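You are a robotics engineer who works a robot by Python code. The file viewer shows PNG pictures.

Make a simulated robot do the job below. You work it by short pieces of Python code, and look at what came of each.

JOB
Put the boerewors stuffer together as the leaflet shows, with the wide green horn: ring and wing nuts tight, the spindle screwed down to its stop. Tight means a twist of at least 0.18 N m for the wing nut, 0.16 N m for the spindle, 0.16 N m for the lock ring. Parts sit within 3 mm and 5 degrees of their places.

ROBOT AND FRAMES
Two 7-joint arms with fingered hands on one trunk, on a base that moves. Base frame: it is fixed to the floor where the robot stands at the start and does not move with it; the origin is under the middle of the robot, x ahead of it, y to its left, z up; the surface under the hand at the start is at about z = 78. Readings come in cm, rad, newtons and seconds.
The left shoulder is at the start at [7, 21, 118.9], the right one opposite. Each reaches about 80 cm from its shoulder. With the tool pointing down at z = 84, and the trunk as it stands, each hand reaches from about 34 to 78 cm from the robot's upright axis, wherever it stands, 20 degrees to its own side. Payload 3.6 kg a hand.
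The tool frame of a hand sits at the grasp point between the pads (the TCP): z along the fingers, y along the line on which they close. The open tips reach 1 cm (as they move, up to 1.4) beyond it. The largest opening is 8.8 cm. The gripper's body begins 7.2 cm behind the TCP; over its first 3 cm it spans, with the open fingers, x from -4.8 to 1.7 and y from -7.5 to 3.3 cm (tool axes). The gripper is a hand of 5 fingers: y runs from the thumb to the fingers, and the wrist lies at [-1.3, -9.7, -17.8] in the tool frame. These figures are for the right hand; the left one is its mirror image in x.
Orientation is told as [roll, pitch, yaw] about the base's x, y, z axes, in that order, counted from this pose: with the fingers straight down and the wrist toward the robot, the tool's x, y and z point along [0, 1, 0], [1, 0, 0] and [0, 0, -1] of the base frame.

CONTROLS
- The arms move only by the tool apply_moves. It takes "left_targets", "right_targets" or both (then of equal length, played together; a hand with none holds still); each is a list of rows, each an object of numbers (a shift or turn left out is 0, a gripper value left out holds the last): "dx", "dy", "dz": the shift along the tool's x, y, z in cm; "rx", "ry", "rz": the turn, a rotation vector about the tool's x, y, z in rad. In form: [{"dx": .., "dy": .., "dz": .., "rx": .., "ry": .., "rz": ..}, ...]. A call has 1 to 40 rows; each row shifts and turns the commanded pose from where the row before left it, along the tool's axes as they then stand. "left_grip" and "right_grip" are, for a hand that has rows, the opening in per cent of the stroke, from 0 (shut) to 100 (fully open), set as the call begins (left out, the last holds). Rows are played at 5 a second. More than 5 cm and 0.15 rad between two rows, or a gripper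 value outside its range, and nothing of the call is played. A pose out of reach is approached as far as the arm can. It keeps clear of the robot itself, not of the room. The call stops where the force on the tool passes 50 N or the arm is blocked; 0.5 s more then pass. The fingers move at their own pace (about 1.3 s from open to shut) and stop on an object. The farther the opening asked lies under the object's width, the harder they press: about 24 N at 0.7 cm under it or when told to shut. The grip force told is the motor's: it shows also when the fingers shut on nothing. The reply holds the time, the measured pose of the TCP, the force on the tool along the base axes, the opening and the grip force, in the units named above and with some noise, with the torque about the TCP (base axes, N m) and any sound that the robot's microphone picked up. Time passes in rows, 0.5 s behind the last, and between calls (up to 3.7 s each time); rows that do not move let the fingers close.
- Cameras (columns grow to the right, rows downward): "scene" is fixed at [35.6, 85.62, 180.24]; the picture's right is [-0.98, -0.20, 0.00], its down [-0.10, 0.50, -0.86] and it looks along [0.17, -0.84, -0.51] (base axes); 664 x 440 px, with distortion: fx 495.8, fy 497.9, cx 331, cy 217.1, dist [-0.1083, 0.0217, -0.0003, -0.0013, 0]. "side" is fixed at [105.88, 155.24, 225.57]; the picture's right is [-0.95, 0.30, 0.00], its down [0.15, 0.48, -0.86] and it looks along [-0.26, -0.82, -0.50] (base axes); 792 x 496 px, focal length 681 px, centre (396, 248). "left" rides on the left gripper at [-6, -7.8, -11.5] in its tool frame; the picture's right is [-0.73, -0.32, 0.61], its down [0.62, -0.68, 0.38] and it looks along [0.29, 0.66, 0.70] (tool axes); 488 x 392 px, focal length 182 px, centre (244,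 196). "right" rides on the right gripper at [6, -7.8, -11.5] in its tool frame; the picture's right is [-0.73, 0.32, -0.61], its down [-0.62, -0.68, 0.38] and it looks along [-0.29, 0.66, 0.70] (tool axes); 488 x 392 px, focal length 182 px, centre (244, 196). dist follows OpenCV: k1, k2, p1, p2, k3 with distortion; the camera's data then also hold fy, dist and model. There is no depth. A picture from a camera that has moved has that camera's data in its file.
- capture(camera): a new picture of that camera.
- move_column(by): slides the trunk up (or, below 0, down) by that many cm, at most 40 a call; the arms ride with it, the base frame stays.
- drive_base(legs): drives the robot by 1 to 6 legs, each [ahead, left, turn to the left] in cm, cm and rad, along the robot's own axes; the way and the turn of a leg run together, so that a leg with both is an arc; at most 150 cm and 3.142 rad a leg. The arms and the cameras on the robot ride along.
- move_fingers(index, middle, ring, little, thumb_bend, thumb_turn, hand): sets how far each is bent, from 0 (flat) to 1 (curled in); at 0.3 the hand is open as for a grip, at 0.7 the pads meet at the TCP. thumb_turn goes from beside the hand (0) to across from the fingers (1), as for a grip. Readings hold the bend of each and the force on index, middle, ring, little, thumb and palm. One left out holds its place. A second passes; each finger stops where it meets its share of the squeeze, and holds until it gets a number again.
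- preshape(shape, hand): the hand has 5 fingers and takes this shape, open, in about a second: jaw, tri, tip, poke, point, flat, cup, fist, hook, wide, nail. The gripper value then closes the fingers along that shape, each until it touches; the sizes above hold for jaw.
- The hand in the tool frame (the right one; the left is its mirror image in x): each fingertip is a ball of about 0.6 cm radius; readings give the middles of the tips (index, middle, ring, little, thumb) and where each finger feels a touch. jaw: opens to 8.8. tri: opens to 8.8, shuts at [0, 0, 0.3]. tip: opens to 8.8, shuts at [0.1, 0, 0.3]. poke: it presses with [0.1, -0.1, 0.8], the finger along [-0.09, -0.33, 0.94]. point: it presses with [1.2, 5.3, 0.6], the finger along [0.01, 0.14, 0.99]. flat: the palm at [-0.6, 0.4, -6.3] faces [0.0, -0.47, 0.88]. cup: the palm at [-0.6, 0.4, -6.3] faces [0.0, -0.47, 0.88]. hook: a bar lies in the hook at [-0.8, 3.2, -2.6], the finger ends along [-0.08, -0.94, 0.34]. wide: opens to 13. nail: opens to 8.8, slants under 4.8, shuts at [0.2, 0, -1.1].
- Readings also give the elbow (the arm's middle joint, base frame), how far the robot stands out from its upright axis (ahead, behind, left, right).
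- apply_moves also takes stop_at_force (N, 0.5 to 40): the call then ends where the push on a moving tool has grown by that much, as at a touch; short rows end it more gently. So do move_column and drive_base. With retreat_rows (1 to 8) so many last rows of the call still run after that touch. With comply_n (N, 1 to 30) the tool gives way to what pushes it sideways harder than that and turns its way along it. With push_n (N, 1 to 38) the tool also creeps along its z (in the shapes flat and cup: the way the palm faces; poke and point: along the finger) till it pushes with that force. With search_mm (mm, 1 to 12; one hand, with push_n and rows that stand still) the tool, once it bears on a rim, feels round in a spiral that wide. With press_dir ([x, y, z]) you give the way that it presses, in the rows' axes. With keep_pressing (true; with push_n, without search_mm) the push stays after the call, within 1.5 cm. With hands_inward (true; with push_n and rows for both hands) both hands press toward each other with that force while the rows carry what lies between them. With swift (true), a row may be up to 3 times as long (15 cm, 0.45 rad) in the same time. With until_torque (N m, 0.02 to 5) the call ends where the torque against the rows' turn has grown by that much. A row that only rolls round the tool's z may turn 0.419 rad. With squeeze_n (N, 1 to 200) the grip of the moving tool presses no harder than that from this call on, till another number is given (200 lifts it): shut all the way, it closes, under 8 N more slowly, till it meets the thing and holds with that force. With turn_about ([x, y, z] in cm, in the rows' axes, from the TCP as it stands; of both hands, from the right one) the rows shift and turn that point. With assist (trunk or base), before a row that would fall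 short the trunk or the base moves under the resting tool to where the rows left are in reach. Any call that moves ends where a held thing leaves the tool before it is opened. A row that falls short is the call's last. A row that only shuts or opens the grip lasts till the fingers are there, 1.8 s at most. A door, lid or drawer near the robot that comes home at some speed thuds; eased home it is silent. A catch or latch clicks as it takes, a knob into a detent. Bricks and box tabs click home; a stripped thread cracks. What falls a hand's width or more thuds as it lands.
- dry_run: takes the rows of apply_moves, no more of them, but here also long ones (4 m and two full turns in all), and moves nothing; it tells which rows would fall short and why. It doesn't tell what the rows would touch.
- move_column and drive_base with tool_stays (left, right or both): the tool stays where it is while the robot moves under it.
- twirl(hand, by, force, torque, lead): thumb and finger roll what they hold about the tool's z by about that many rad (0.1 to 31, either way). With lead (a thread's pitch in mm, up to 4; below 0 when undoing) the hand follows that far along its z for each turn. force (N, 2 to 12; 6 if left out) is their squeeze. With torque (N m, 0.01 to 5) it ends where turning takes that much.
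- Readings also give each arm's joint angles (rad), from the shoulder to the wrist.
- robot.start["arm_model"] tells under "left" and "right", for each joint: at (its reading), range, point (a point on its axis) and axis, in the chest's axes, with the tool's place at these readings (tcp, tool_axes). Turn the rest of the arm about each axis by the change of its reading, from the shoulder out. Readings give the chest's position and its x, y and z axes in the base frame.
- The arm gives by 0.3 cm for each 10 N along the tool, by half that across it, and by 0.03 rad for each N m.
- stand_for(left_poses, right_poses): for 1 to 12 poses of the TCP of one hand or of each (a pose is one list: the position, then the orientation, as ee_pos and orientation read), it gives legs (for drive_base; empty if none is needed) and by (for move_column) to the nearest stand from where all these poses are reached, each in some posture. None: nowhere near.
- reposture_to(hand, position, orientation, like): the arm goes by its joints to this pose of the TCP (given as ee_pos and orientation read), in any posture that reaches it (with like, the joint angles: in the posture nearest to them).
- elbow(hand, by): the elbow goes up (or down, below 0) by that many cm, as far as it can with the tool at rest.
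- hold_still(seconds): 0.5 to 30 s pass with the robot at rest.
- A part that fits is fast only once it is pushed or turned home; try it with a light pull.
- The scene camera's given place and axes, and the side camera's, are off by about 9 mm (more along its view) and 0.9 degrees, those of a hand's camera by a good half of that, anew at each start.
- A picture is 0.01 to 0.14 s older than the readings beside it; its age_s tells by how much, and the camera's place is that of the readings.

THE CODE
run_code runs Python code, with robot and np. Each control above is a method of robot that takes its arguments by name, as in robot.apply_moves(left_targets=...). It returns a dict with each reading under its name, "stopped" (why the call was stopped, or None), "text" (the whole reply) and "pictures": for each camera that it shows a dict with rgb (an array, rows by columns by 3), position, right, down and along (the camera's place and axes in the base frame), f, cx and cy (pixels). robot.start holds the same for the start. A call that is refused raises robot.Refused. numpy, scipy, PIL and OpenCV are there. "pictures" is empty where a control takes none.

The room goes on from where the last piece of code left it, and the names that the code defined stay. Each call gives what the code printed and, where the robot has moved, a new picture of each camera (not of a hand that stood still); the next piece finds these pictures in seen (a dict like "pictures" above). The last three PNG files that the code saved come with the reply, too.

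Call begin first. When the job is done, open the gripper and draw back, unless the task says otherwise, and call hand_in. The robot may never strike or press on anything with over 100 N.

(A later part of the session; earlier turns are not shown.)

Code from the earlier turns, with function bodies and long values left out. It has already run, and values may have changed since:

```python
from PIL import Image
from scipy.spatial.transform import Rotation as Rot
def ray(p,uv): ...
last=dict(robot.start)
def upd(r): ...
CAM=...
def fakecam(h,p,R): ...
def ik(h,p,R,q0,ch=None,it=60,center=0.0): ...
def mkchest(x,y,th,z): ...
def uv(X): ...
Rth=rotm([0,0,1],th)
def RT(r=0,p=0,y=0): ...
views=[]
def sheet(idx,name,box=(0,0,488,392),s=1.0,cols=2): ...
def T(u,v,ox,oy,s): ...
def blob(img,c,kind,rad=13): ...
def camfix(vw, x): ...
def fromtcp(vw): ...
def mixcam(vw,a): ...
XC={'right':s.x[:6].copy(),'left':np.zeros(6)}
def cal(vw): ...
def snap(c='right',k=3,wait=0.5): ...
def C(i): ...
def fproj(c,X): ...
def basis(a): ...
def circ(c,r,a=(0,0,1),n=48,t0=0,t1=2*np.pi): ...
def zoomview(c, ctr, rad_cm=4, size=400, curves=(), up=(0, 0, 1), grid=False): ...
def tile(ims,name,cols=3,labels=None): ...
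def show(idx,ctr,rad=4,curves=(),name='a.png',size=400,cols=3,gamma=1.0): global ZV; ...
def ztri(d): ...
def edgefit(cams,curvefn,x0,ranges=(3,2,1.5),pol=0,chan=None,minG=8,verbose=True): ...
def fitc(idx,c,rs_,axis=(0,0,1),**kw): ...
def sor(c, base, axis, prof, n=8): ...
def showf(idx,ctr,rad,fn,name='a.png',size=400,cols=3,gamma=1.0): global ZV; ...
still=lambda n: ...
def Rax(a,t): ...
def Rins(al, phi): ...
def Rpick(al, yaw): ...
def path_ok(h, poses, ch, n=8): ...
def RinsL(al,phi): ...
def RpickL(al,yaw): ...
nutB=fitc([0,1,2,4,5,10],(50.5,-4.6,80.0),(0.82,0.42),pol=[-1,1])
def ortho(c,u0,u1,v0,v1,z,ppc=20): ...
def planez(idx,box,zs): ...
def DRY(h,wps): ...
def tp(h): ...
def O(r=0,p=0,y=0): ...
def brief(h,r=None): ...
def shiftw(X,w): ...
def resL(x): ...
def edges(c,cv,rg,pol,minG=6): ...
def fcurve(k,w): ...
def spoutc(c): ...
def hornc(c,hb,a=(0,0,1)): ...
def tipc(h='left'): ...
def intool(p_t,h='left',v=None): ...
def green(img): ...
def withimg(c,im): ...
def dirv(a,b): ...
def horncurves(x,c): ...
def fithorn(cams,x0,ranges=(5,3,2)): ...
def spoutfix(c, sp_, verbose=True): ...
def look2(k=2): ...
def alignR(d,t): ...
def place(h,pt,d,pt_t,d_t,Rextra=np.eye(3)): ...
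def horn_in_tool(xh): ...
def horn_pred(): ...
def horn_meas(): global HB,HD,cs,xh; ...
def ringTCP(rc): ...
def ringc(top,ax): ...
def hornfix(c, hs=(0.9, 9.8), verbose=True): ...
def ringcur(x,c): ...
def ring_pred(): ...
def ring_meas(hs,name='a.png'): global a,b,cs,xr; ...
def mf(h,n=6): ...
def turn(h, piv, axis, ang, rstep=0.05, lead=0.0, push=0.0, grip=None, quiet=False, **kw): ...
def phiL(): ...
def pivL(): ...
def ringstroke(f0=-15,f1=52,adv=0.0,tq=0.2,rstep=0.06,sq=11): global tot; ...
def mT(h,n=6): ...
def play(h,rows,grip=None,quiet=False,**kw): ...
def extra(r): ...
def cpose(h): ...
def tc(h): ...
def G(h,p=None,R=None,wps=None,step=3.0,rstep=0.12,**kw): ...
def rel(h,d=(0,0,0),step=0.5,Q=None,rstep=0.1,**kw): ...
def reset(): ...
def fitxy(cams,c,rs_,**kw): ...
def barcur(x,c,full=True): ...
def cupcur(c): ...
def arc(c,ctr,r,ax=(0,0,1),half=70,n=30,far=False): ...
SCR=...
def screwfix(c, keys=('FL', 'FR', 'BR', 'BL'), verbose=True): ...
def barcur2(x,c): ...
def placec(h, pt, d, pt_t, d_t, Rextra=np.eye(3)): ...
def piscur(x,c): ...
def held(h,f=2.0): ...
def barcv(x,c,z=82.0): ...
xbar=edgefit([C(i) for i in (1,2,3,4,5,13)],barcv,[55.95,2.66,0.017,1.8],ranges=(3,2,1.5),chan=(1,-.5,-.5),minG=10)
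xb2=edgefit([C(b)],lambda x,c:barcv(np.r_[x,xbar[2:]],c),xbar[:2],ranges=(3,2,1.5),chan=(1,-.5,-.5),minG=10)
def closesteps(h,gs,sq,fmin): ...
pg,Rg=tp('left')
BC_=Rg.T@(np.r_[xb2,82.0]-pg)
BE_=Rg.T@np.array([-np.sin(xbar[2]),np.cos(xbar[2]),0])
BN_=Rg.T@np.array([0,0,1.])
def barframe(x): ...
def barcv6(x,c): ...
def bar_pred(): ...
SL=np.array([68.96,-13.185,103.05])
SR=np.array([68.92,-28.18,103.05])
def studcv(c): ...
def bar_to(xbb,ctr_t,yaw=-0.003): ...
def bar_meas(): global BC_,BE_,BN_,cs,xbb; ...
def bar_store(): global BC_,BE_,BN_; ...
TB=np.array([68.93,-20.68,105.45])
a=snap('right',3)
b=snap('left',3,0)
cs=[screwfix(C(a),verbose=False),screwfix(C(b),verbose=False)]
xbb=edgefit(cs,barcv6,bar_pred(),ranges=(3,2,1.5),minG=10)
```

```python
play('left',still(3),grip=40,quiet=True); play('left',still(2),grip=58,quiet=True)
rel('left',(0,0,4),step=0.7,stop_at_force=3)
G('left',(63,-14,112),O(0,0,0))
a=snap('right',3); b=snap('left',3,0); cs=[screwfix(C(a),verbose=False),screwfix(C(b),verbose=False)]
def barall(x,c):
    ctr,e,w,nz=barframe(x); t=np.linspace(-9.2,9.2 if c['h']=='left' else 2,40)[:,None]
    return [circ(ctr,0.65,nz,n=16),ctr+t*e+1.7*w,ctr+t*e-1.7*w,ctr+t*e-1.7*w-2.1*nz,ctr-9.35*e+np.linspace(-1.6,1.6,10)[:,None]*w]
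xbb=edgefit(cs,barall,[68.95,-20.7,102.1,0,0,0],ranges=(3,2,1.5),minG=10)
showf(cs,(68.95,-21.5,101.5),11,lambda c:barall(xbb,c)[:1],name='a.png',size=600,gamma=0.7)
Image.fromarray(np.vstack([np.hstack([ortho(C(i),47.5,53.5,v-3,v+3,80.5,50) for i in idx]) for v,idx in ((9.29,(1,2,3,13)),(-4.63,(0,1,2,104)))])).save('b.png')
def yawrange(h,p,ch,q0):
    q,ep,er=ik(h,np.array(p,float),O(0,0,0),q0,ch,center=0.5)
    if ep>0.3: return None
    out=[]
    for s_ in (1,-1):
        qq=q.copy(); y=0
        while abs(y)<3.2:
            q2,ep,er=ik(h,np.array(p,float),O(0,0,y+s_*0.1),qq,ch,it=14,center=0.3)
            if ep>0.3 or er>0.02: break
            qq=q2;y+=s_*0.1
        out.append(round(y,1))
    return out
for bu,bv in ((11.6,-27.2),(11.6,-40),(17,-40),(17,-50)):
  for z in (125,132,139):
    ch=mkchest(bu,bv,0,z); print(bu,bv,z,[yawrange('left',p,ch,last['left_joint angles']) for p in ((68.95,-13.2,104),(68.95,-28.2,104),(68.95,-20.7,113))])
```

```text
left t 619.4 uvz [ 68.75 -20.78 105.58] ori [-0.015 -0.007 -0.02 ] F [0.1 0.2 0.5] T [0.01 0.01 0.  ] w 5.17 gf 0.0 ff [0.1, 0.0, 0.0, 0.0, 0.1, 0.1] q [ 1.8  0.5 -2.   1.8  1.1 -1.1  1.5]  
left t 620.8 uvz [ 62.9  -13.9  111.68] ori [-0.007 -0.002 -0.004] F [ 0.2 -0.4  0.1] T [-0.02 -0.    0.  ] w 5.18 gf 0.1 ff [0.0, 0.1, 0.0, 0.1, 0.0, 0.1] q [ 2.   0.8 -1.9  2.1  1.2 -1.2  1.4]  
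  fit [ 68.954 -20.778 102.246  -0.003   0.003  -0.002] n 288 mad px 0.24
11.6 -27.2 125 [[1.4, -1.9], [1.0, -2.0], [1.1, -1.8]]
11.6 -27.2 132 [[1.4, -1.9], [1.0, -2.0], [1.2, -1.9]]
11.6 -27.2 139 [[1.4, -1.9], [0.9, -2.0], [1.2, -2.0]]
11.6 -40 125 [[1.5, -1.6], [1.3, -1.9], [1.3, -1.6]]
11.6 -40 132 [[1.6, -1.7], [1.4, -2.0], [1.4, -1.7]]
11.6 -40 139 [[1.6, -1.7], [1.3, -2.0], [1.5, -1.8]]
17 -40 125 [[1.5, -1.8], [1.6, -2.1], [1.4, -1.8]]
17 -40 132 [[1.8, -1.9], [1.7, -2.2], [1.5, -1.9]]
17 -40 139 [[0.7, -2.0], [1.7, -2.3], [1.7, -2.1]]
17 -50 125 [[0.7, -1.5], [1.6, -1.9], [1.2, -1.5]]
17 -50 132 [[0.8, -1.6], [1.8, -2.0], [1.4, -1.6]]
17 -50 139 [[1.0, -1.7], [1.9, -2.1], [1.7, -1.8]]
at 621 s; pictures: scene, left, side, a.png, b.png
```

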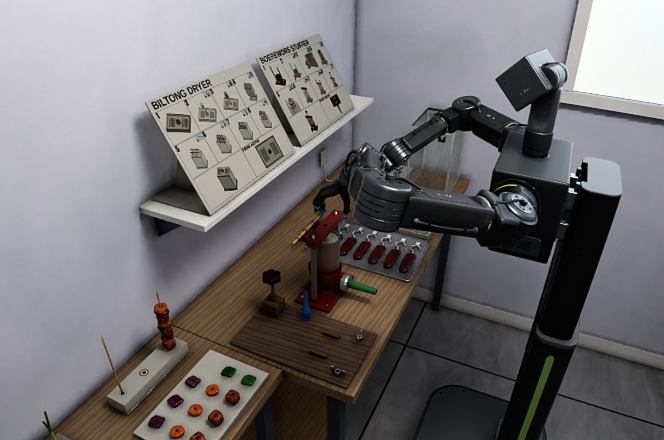

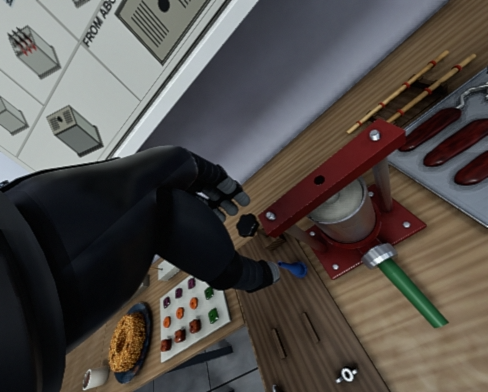

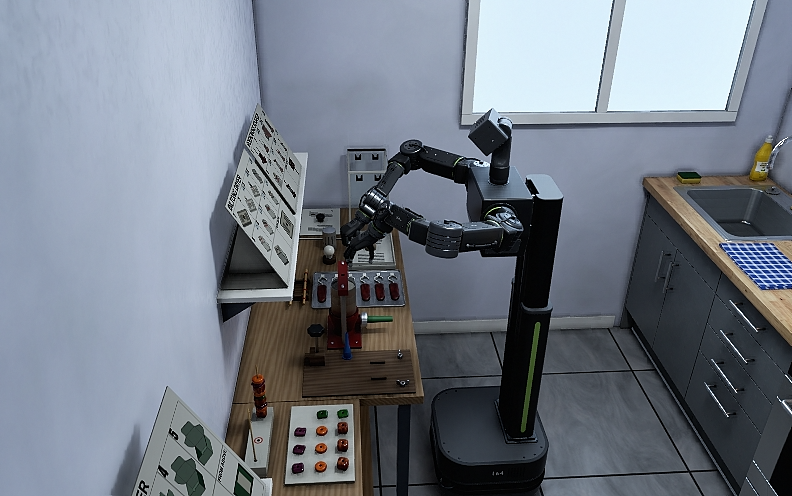

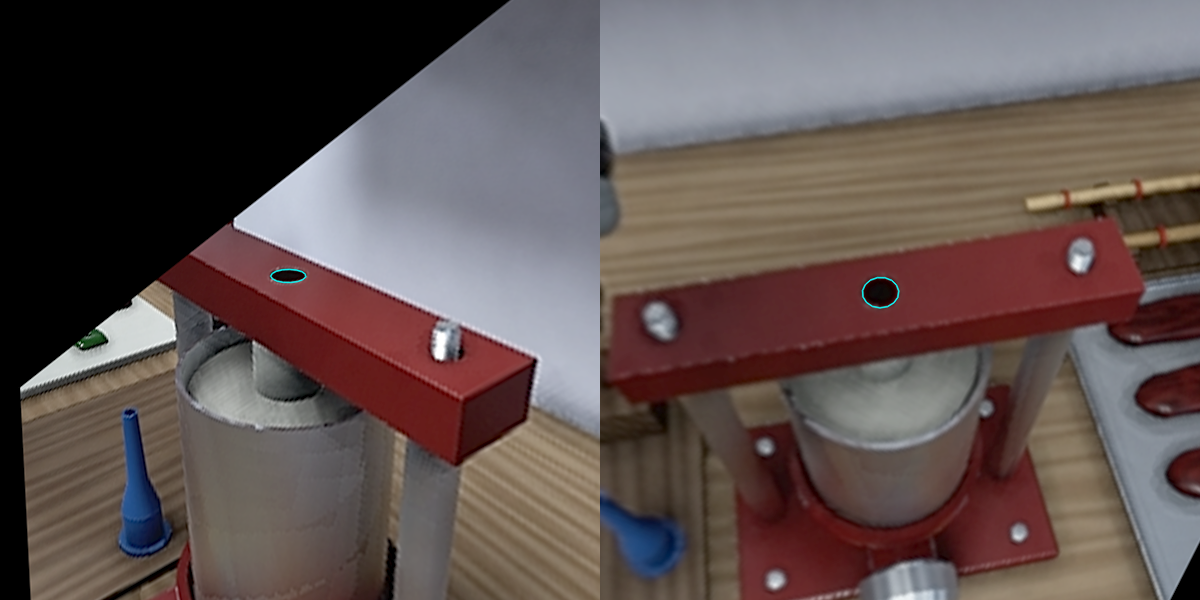

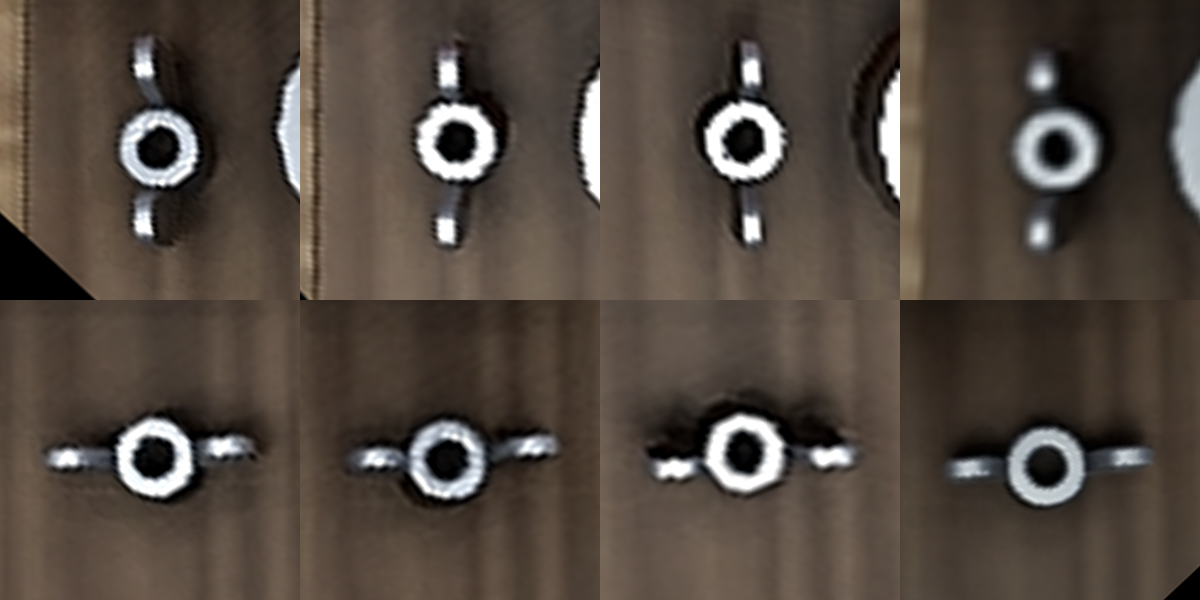

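```python
G('left',(57,-5,100),O(0,0,0))
upd(robot.preshape(shape='tri',hand='left'))
G('left',wps=[((52,-4.6,90),O(0,0,0.07)),((50.35,-4.6,83),None)],grip=36,step=1.5); b=snap('left',3)
nx=fitxy([C(b)],nutB[:3],(0.775,0.43),pol=[-1,1]); print(tp('left')[0],last['left_fingertips'])
showf([b],np.r_[nx,81],4.5,lambda c:[circ(np.r_[nx,nutB[2]],0.775)]+tipc(),name='a.png',size=600,gamma=0.7)
```

```text
left t 623.2 uvz [57.11 -5.1  99.86] ori [-0.007 -0.002 -0.006] F [ 0.3  0.1 -0.6] T [0.03 0.02 0.02] w 5.18 gf 0.0 ff [0.0, 0.1, 0.1, 0.0, 0.0, 0.0] q [ 1.8  1.1 -2.1  2.3  0.7 -1.1  1.5]  
left t 627.6 uvz [50.46 -4.6  82.87] ori [-0.004 -0.003  0.065] F [ 0.5 -0.2 -0.4] T [ 0.   -0.02  0.  ] w 3.25 gf 0.0 ff [0.0, 0.0, 0.1, 0.0, 0.1, 0.0] q [ 1.2  1.  -2.2  2.2  0.1 -1.1  1.9]  
  fit [50.239 -4.684] n 88 mad px 0.45
[50.465 -4.614 82.87 ] [[-0.73, 2.19, 0.29], [0.73, 2.16, 0.33], [2.09, -0.56, -4.56], [2.94, -0.78, -5.25], [-0.02, -2.28, 0.18]]
at 628 s; pictures: scene, left, side, a.png
```

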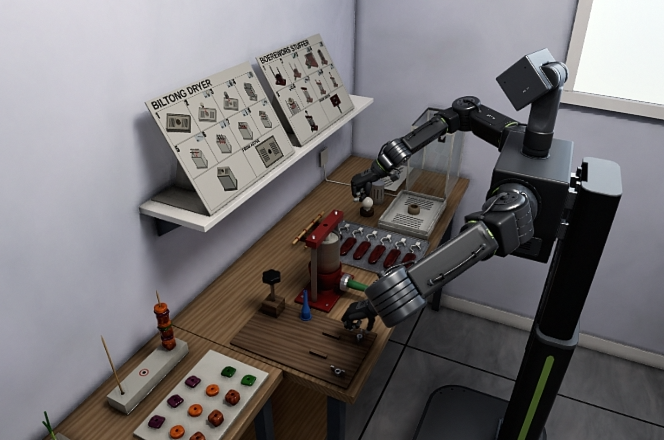

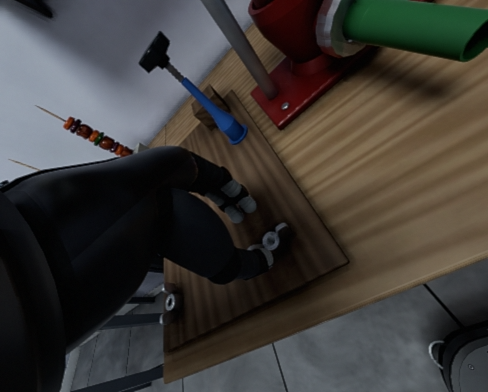

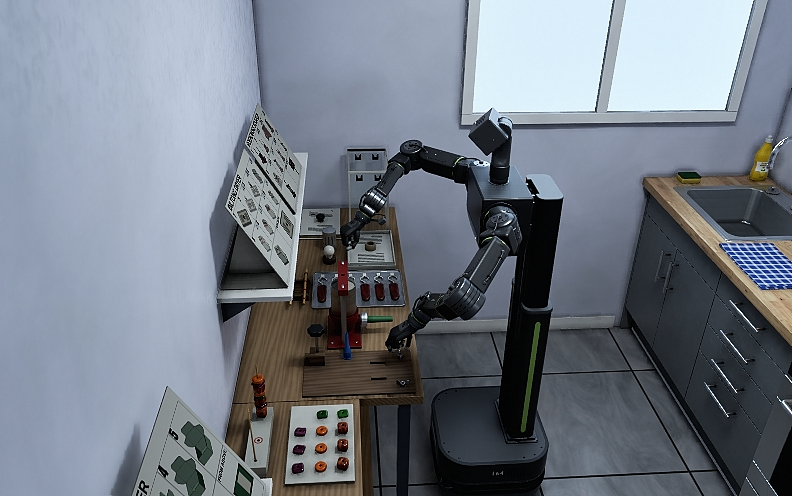

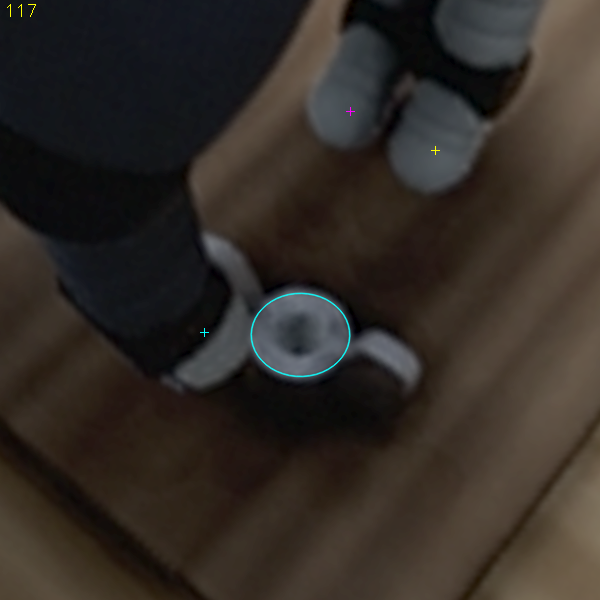

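```python
p,R=tp('left'); pc_,_=tc('left'); d=np.r_[nx-p[:2],0]+[0.03,0.02,0]
G('left',wps=[(pc_+d+[0,0,-0.8],None),(pc_+d+[0,0,-2.3],None)],step=0.3,stop_at_force=2.5)
rel('left',(0,0,-1.0),step=0.08,stop_at_force=2)
rel('left',(0,0,0.17),step=0.1,quiet=True); mf('left',3)
b=snap('left',3,0); v0=zoomview(C(b),np.r_[nx,80],3.5,500,tipc())['ov']
closesteps('left',(26,20,16,12,8,4),9,6)
b=snap('left',3,0); v1=zoomview(C(b),np.r_[nx,80],3.5,500,tipc())['ov']; pg,Rg=tp('left'); print(last['left_fingertips'])
tile([(255*(i/255.)**0.6).astype('u1') for i in (v0,v1)],'a.png',2)
```

```text
left t 630.2 uvz [50.21 -4.75 80.54] ori [-0.004 -0.001  0.065] F [-0.2 -0.7  0.2] T [-0.04 -0.02 -0.02] w 3.25 gf 0.0 ff [0.0, 0.0, 0.1, 0.1, 0.1, 0.1] q [ 1.2  1.  -2.1  2.1  0.  -1.   1.9]  
left t 633.2 uvz [50.12 -4.74 79.79] ori [-0.004 -0.001  0.065] F [-0.1 -0.4 -0.5] T [-0.01 -0.01  0.01] w 3.28 gf 0.2 ff [0.1, 0.0, 0.0, 0.0, 0.0, 0.1] q [ 1.1  1.  -2.1  2.1  0.  -1.   1.9] STOP stopped in row 12 (left hand): the force on the tool changed by as much as was asked; the commanded pose now lies on the row's line, as far along as the tool got
   mean F [-0.07  0.23 -0.07] uvz [50.09 -4.78 79.96] T [ 0.03  0.03 -0.01]
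26 w 2.22 gf 0.0 [0.0, 0.1, 0.1, 0.0, 0.0, 0.0] None
20 w 1.84 gf 0.1 [0.1, 0.1, 0.0, 0.0, 0.0, 0.0] None
16 w 1.49 gf 2.8 [0.5, 1.6, 0.1, 0.0, 1.9, 0.0] [[-0.39, 0.73, 0.4], [0.63, 0.83, 0.28], None, None, [0.16, -0.72, 0.17]]
12 w 1.2 gf 6.3 [1.2, 4.0, 0.0, 0.0, 4.7, 0.0] [[-0.44, 0.73, 0.38], [0.56, 0.76, 0.3], None, None, [0.14, -0.75, 0.19]]
8 w 1.11 gf 8.8 [2.6, 5.9, 0.0, 0.0, 7.1, 0.0] [[-0.35, 0.65, 0.31], [0.65, 0.8, 0.32], None, None, [0.05, -0.66, 0.16]]
[[-0.67, 1.02, 0.26], [0.68, 1.07, 0.25], [2.12, -0.24, -5.49], [3.04, -0.51, -5.88], [0.04, -1.01, 0.17]]
at 641 s; pictures: scene, left, side, a.png
```

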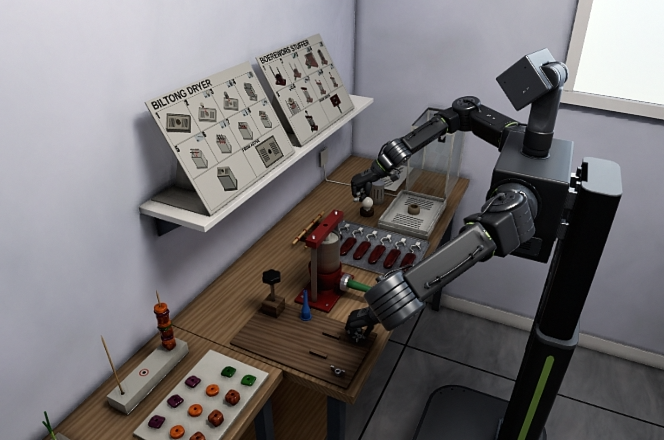

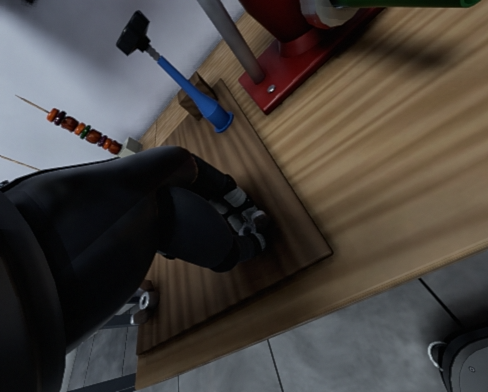

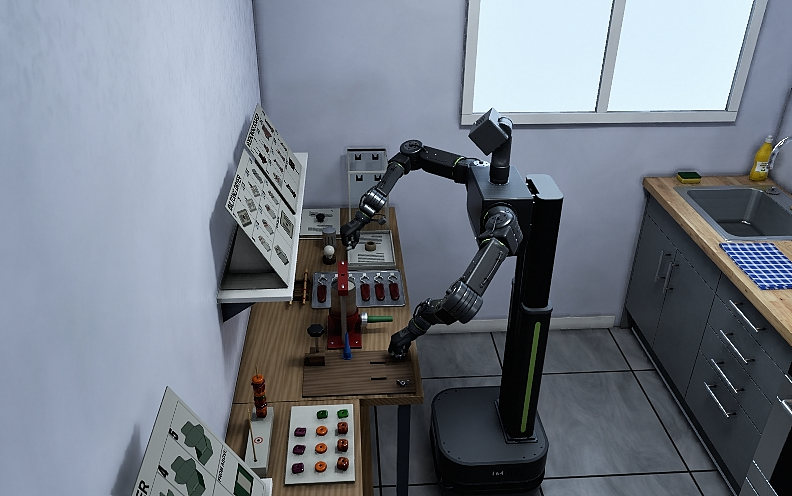

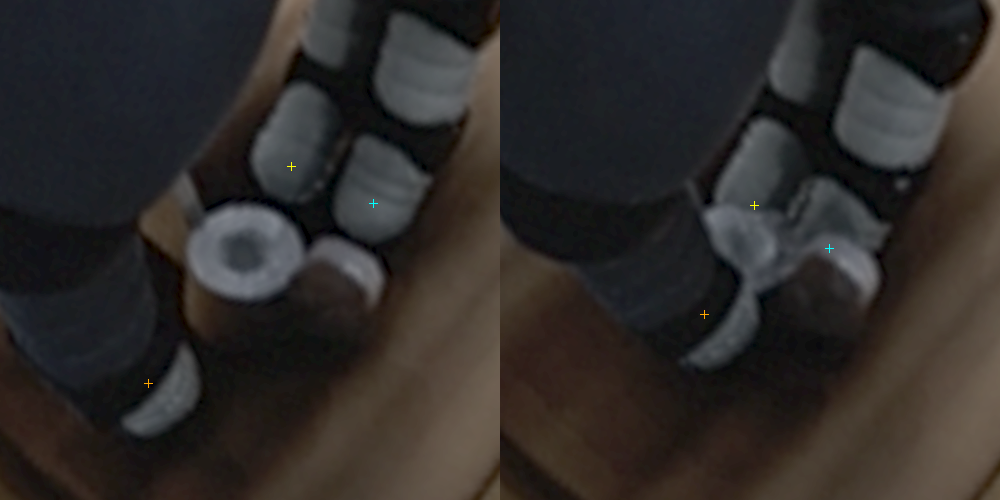

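```python
NT_=np.array([0.1,0.03,1.07])   # nut's bottom centre in the tool frame
rel('left',(0,0,2),step=0.4); print(held('left'))
for o,pp in [((0,-0.2,0.8),(64,-36,102)),((0,-0.3,0.9),(64,-35,103)),((0,-0.3,1.0),(63,-34,103))]:
    fc=fakecam('right',np.array(pp,float),O(*o)); print(fc['position'],fproj(fc,[SL,SCR['FL'],SCR['FR']]).round().tolist())
G('right',(62.5,-35,103),O(0,-0.3,0.95))
if held('left'):
    G('left',wps=[((55,-5,96),None),((61,-8,108),O(0,0,-0.3)),((68.95,-13.2,108),O(0,0,-0.5))],step=2)
    G('left',(68.95,-13.25,105.6),None,step=0.6,stop_at_force=2.5)
a=snap('right',4); b=snap('left',4,0); p,R=tp('left')
def nutcv(c,nb,R): 
    ax=-R[:,2]; return [circ(nb,0.8,ax),circ(nb+1.15*ax,0.8,ax)]+sor(c,SL,(0,0,1),[(-0.85,0.4),(0,0.4)])+[circ(SL,0.32)]
cs=[screwfix(C(a)),screwfix(C(b))]
showf(cs,SL+[0,0,1.2],3.5,lambda c:nutcv(c,p+R@NT_,R),name='a.png',size=650,gamma=0.6)
```

```text
left t 642.4 uvz [50.14 -4.71 82.06] ori [-0.004 -0.003  0.065] F [ 0.2  0.3 -1.2] T [ 0.03  0.01 -0.01] w 1.08 gf 8.9 ff [2.5, 5.6, 0.0, 0.0, 7.1, 0.0] q [ 1.2  1.  -2.1  2.1  0.1 -1.1  1.9]  
True
[ 52.768 -39.065 111.551] [[214.0, 76.0], [129.0, 169.0], [141.0, 240.0]]
[ 52.568 -39.879 111.502] [[216.0, 106.0], [130.0, 188.0], [135.0, 260.0]]
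[ 52.112 -39.996 111.502] [[233.0, 121.0], [147.0, 196.0], [145.0, 266.0]]
right t 644.6 uvz [ 62.83 -34.8  102.72] ori [ 0.002 -0.301  0.951] F [-0.6 -0.5  0.4] T [-0.01 -0.01 -0.02] w 0.0 gf 0.0 ff [0.0, 0.1, 0.0, 0.0, 0.0, 0.1] q [ 1.7  0.9 -2.   2.   1.1 -0.3  0.5]  
left t 649.1 uvz [ 69.1  -13.11 107.95] ori [ 0.    -0.005 -0.503] F [ 0.4 -0.4  0.3] T [-0.    0.01  0.01] w 1.08 gf 9.1 ff [1.6, 7.3, 0.0, 0.0, 7.5, 0.0] q [ 1.8  0.8 -1.9  1.8  1.3 -0.8  0.6]  
left t 650.7 uvz [ 69.01 -13.23 105.59] ori [ 0.    -0.006 -0.503] F [0.6 0.2 0.8] T [-0.05  0.02 -0.02] w 1.08 gf 8.8 ff [1.6, 7.3, 0.1, 0.0, 7.5, 0.0] q [ 1.7  0.8 -1.9  1.8  1.3 -0.8  0.6]  
  cam fix [ 0.   -0.01 -0.  ] ['FL', 'FR', 'BR'] [-0.3  0.   0.2 -0.   0.   0. ]
  cam fix [ 0.18  0.02 -0.07] ['FL', 'FR'] [ 0.2 -0.  -0.3  0. ]
at 651 s; pictures: scene, right, left, side, a.png
```

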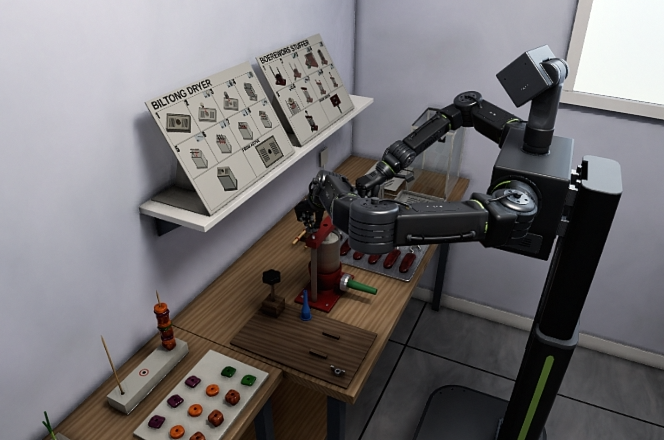

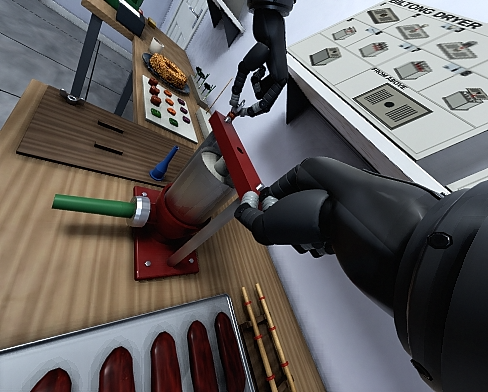

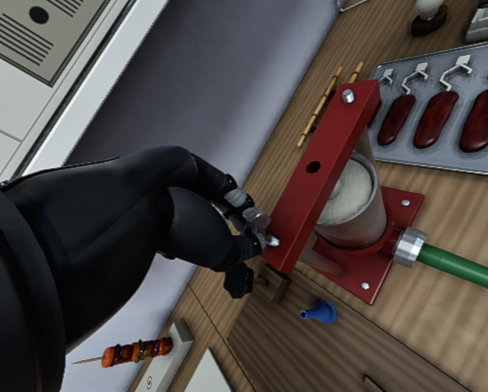

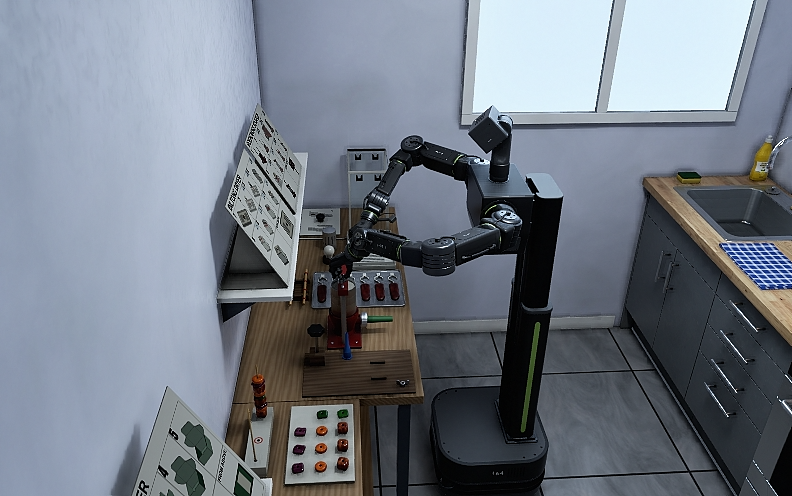

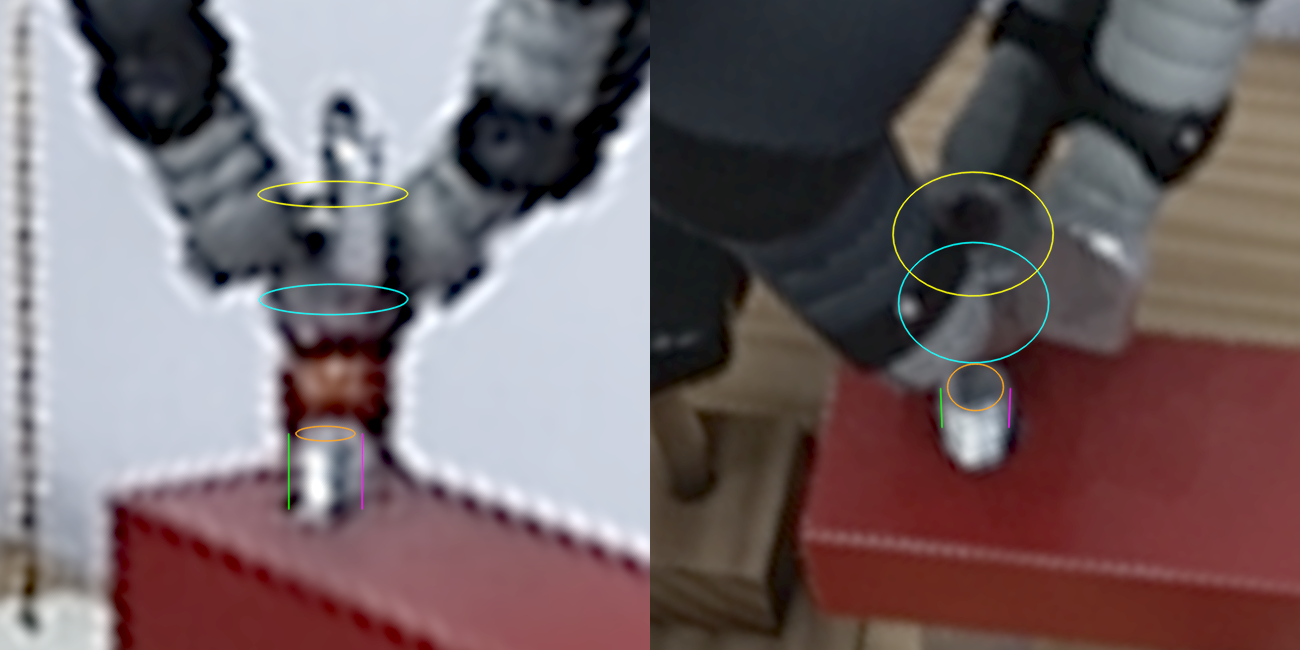

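```python
def toolcam(i):
    c=C(i); p=Rth.T@views[i]['tp']; R=Rth.T@views[i]['tR']; h=views[i]['h']
    cc=np.array([6 if h=='right' else -6,-7.8,-11.5]); q=dict(views[i]); q['position']=cc; q['right'],q['down'],q['along']=CAM[h][1].T
    q=camfix(q,XC[h]); F=np.diag([1.,-1,-1])   # flip so that z is up in the view
    for k in ('position','right','down','along'): q[k]=F@q[k]
    return q
Fl=np.array([1,-1,-1.])
def nutmodel(nb,Rn):
    # nb bottom centre, Rn: columns wing direction, normal, axis (up)
    e,w,ax=Rn.T; wing=np.array([(0.8,0.15),(2.05,0.65),(2.1,1.5),(1.85,1.9),(1.45,1.9),(1.2,1.6),(0.8,1.0)])
    return [circ(nb+1.15*ax,0.8,ax),circ(nb+1.15*ax,0.43,ax),circ(nb,0.8,ax)]+[nb+s_*wing[:,:1]*e+wing[:,1:]*ax+0.18*w for s_ in (1,-1)]
i_g=b-2; print(i_g,b,[views[i]['h'] for i in (i_g-1,i_g,b)])
nm=nutmodel(NT_*Fl,np.eye(3))
ims=[zoomview(toolcam(i),NT_*Fl+[0,0,1],3,450,nm) for i in (i_g-1,i_g,b)]
tile([(255*(z[k]/255.)**0.55).astype('u1') for k in ('rgb','ov') for z in ims],'a.png',3)
print(last['left_fingertips'],last['left_touch'])
```

```text
119 121 ['left', 'left', 'left']
[[-0.68, 0.88, 0.26], [0.58, 1.12, 0.32], [2.12, -0.24, -5.49], [3.04, -0.51, -5.88], [-0.1, -0.98, 0.25]] [[-0.42, 0.73, 0.32], [0.47, 0.79, 0.26], None, None, [0.09, -0.61, 0.2]]
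at 651 s; pictures: a.png
```

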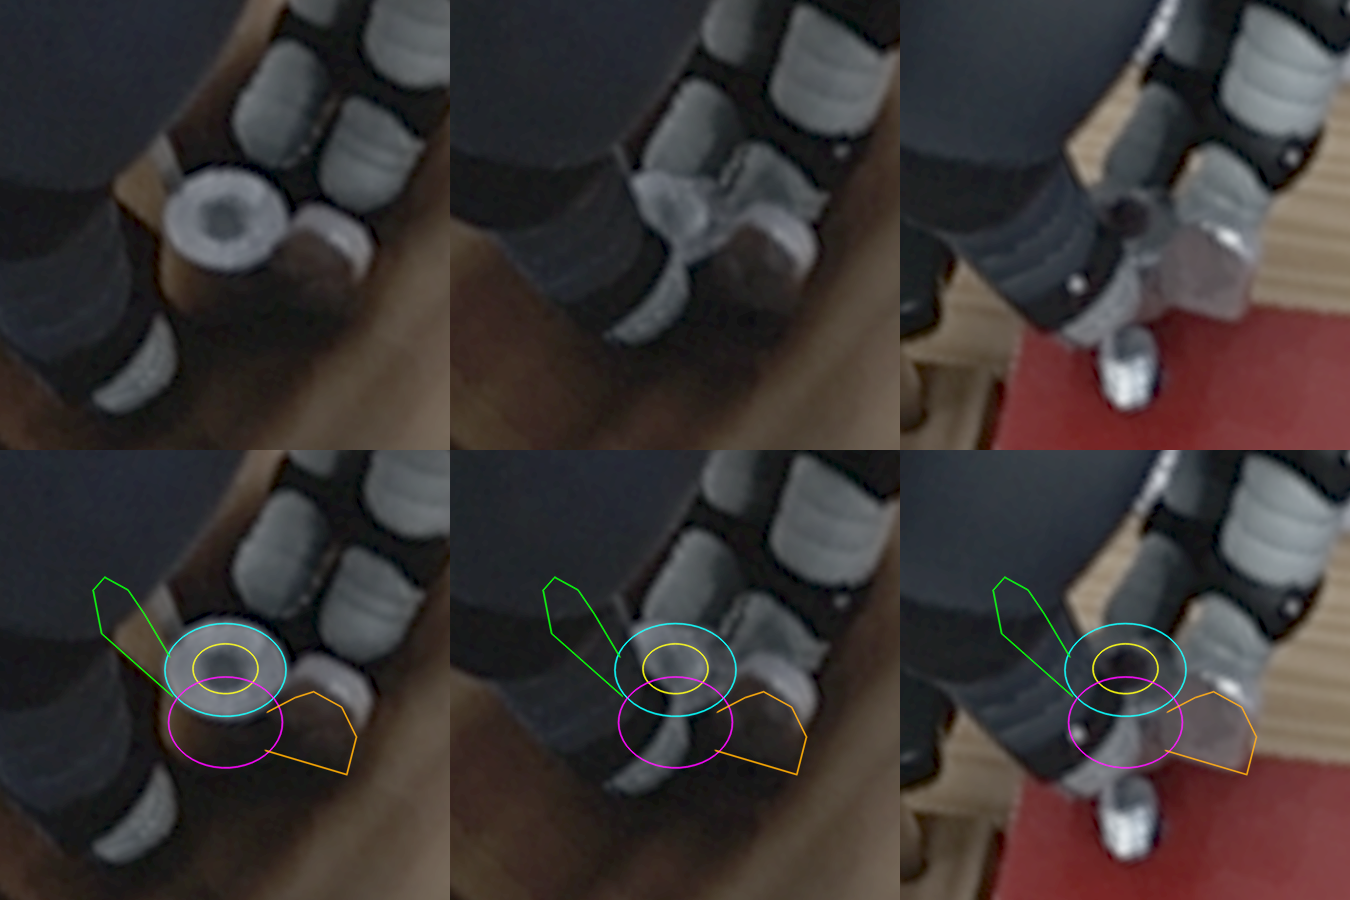

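```python
zc=ims[2]; o_,v_=ray(zc,(1130-900,350)); 
for zt in (2.37,2.47,2.57): print('stud in tool',(o_+v_*(-zt-o_[2])/v_[2])*Fl)
st=(o_+v_*(-2.47-o_[2])/v_[2])*Fl
p,R=tp('left'); d=R@np.r_[st[:2]-np.array([0.12,0.07]),0]; print('shift',d)
pc_,_=tc('left')
G('left',pc_+d+[0,0,-0.9],None,step=0.2,stop_at_force=2)
a=snap('right',4); b=snap('left',4,0); p,R=tp('left')
cs=[screwfix(C(a)),C(b)]
showf(cs,SL+[0,0,1.0],3,lambda c:nutcv(c,p+R@NT_,R)[2:],name='a.png',size=600,gamma=0.6)
```

```text
stud in tool [-0.244 -0.317  2.37 ]
stud in tool [-0.206 -0.264  2.47 ]
stud in tool [-0.169 -0.211  2.57 ]
shift [-0.45  -0.125 -0.002]
left t 652.8 uvz [ 68.53 -13.2  104.73] ori [ 0.    -0.006 -0.503] F [0.4 0.4 0.8] T [0. 0. 0.] w 1.08 gf 8.7 ff [1.6, 7.3, 0.0, 0.1, 7.5, 0.0] q [ 1.7  0.8 -1.9  1.8  1.2 -0.8  0.6]  
  cam fix [ 0.   -0.01 -0.01] ['FL', 'FR', 'BR'] [-0.3  0.   0.2  0.   0.  -0. ]
at 653 s; pictures: scene, left, side, a.png
```

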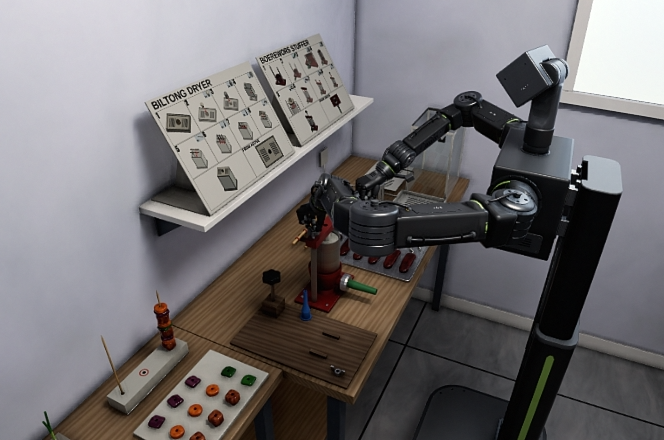

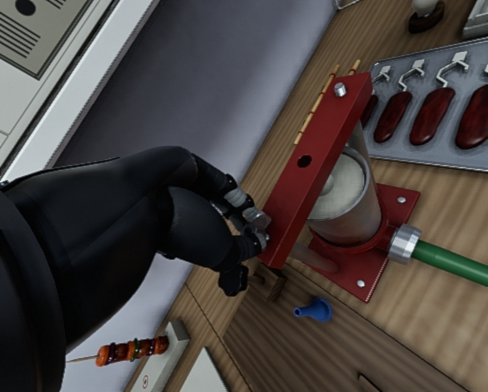

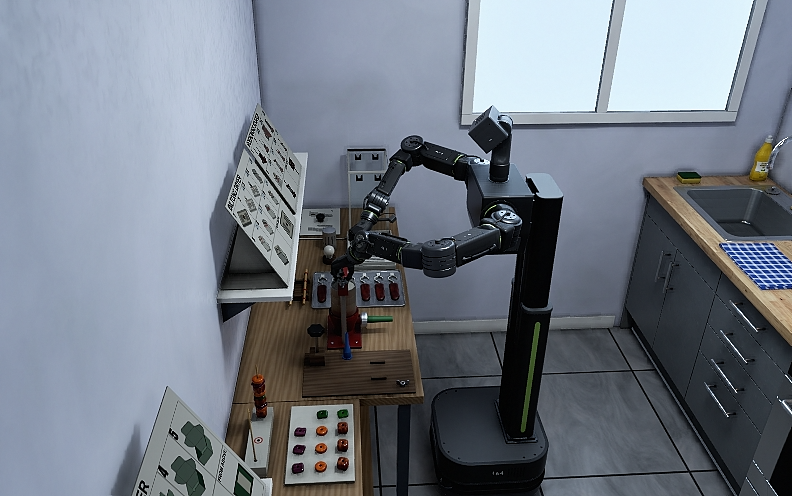

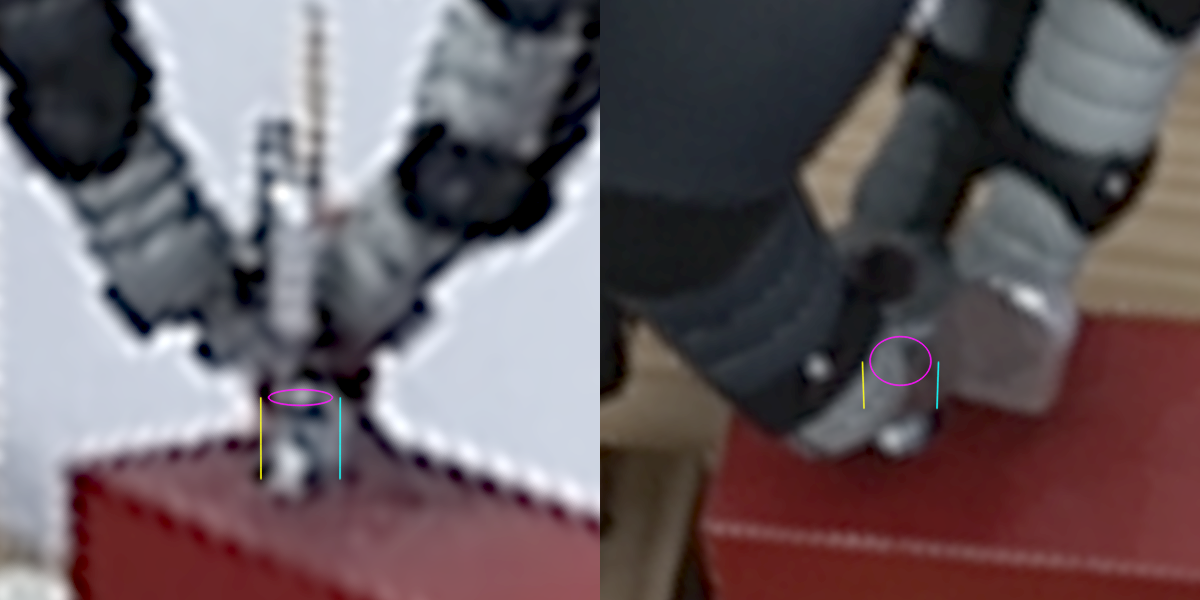

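```python
rel('left',(0.11,-0.12,0),step=0.1,quiet=True)
r=rel('left',(0,0,-1.3),step=0.07,stop_at_force=2.5); mf('left',4)
a=snap('right',4,0); b=snap('left',4,0); p,R=tp('left')
cs=[screwfix(C(a)),C(b)]
showf(cs,SL+[0,0,1.0],3,lambda c:nutcv(c,p+R@NT_,R)[2:4],name='a.png',size=600,gamma=0.6)
```

```text
left t 656.5 uvz [ 68.62 -13.38 104.05] ori [-0.    -0.006 -0.5  ] F [1.  1.9 0.3] T [ 0.03 -0.04 -0.01] w 1.02 gf 9.0 ff [1.1, 8.6, 0.1, 0.1, 7.5, 0.0] q [ 1.7  0.8 -1.9  1.8  1.2 -0.8  0.6] STOP stopped in row 10 (left hand): the force on the tool changed by as much as was asked; the commanded pose now lies on the row's line, as far along as the tool got
   mean F [-0.43  0.12 -1.16] uvz [ 68.57 -13.47 103.96] T [-0.   -0.04 -0.04]
  cam fix [ 0.01 -0.02 -0.  ] ['FL', 'FR', 'BR'] [-0.2  0.   0.2  0.  -0.   0. ]
at 658 s; pictures: scene, left, side, a.png
```

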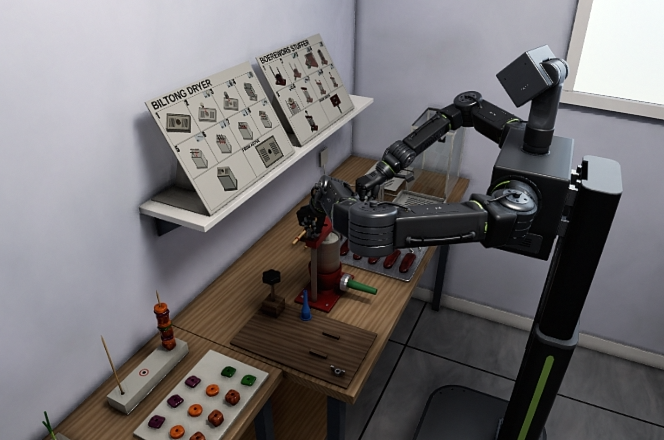

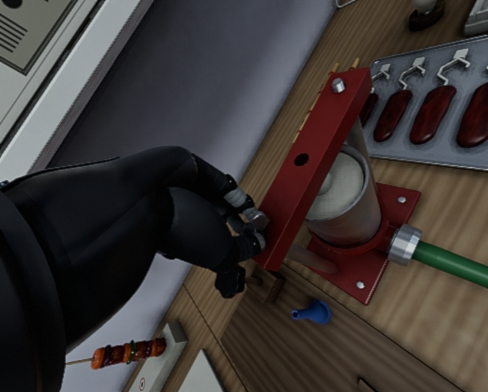

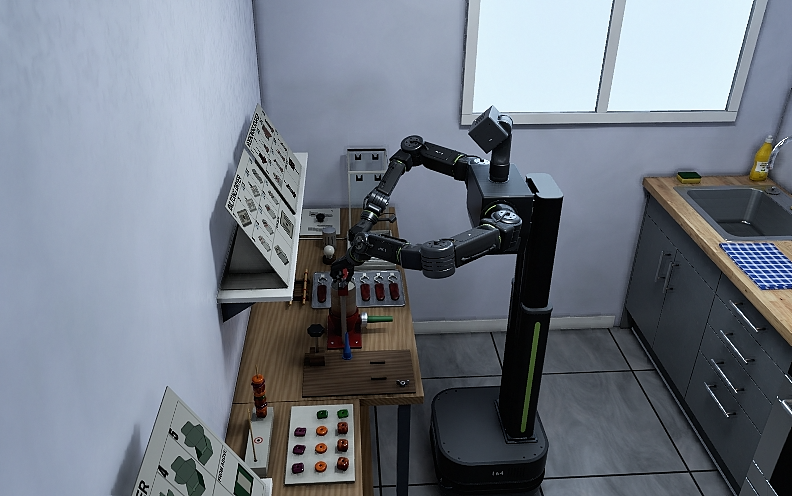

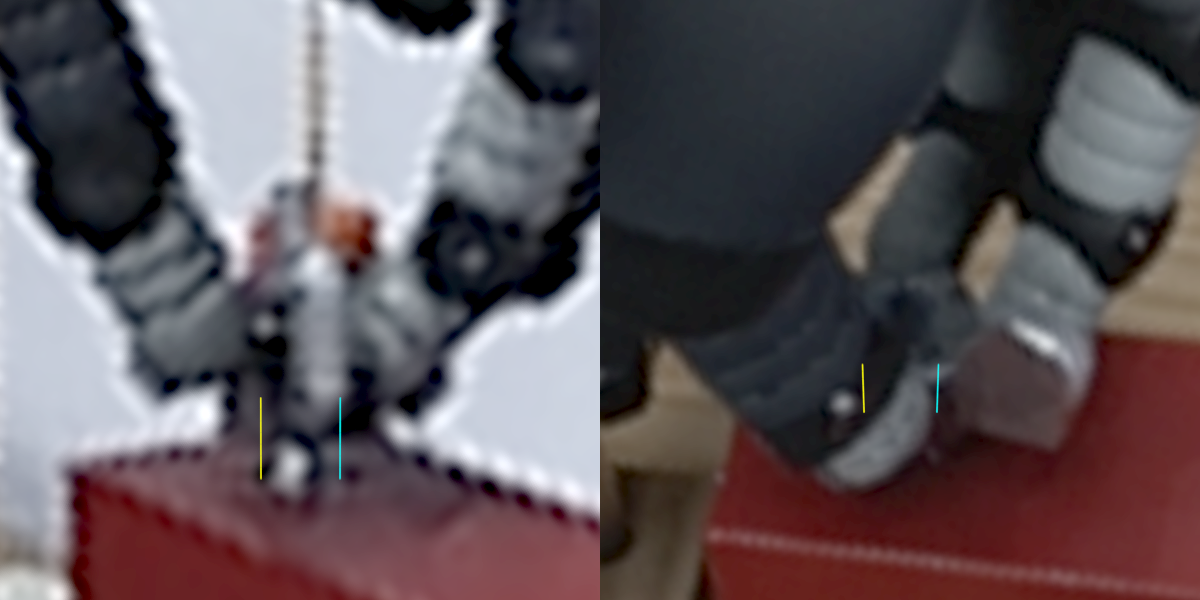

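```python
def yawL(h='left'): y=tp(h)[1][:,1]; return np.arctan2(y[1],y[0])
def turnz(h,dyaw,pvt=(0,0),rstep=0.08,lead=0.0,push=0.0,dryrun=False,**kw):
    # turn about the tool's z through pvt; dyaw<0 is clockwise from above
    n=int(np.ceil(abs(dyaw)/rstep)); da=-dyaw/n
    rows=[dict(rz=float(da),dz=float(lead*da/(2*np.pi)+(push/min(3,n) if i<3 else 0))) for i in range(n)]
    if dryrun:
        r=robot.dry_run(**{h+'_targets':rows}); print([l for l in r['text'].split('\n') if 'fingertips' not in l]); return r
    y0=yawL(h); r=play(h,rows,turn_about=[float(pvt[0]),float(pvt[1]),0.0],**kw); r['got']=(yawL(h)-y0-dyaw+np.pi)%(2*np.pi)-np.pi+dyaw; return r
r=turnz('left',-1.35,dryrun=True)
if 'every row' in r['text']:
    r=turnz('left',-1.35,(0.1,0.05),lead=0.3,push=0.12,until_torque=0.15); mf('left',4)
    rel('left',(0,0,0.2),step=0.07,quiet=True); mf('left',4)
    rel('left',(0,0,-0.2),step=0.1,quiet=True)
a=snap('right',4); b=snap('left',4,0); p,R=tp('left')
cs=[screwfix(C(a)),C(b)]
showf(cs,SL+[0,0,1.0],3,lambda c:[],name='a.png',size=600,gamma=0.6)
```

```text
['every row is in reach']
left t 661.5 uvz [ 68.61 -13.05 104.06] ori [ 0.    -0.002 -1.85 ] F [-2.7  2.   0.1] T [-0.03  0.02  0.03] w 0.98 gf 9.3 ff [1.1, 6.2, 0.1, 0.0, 10.3, 0.1] q [ 1.5  0.6 -1.7  1.1  2.2 -1.3 -1.4]  
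   mean F [-3.15  3.55  0.19] uvz [ 68.61 -13.05 104.06] T [-0.02 -0.    0.05]
   mean F [-2.63  3.35 -1.51] uvz [ 68.6  -13.04 104.1 ] T [-0.01 -0.    0.07]
  cam fix [ 0.05 -0.05  0.06] ['FL', 'FR', 'BR'] [-0.2 -0.1  0.1 -0.   0.1  0.1]
at 665 s; pictures: scene, left, side, a.png
```

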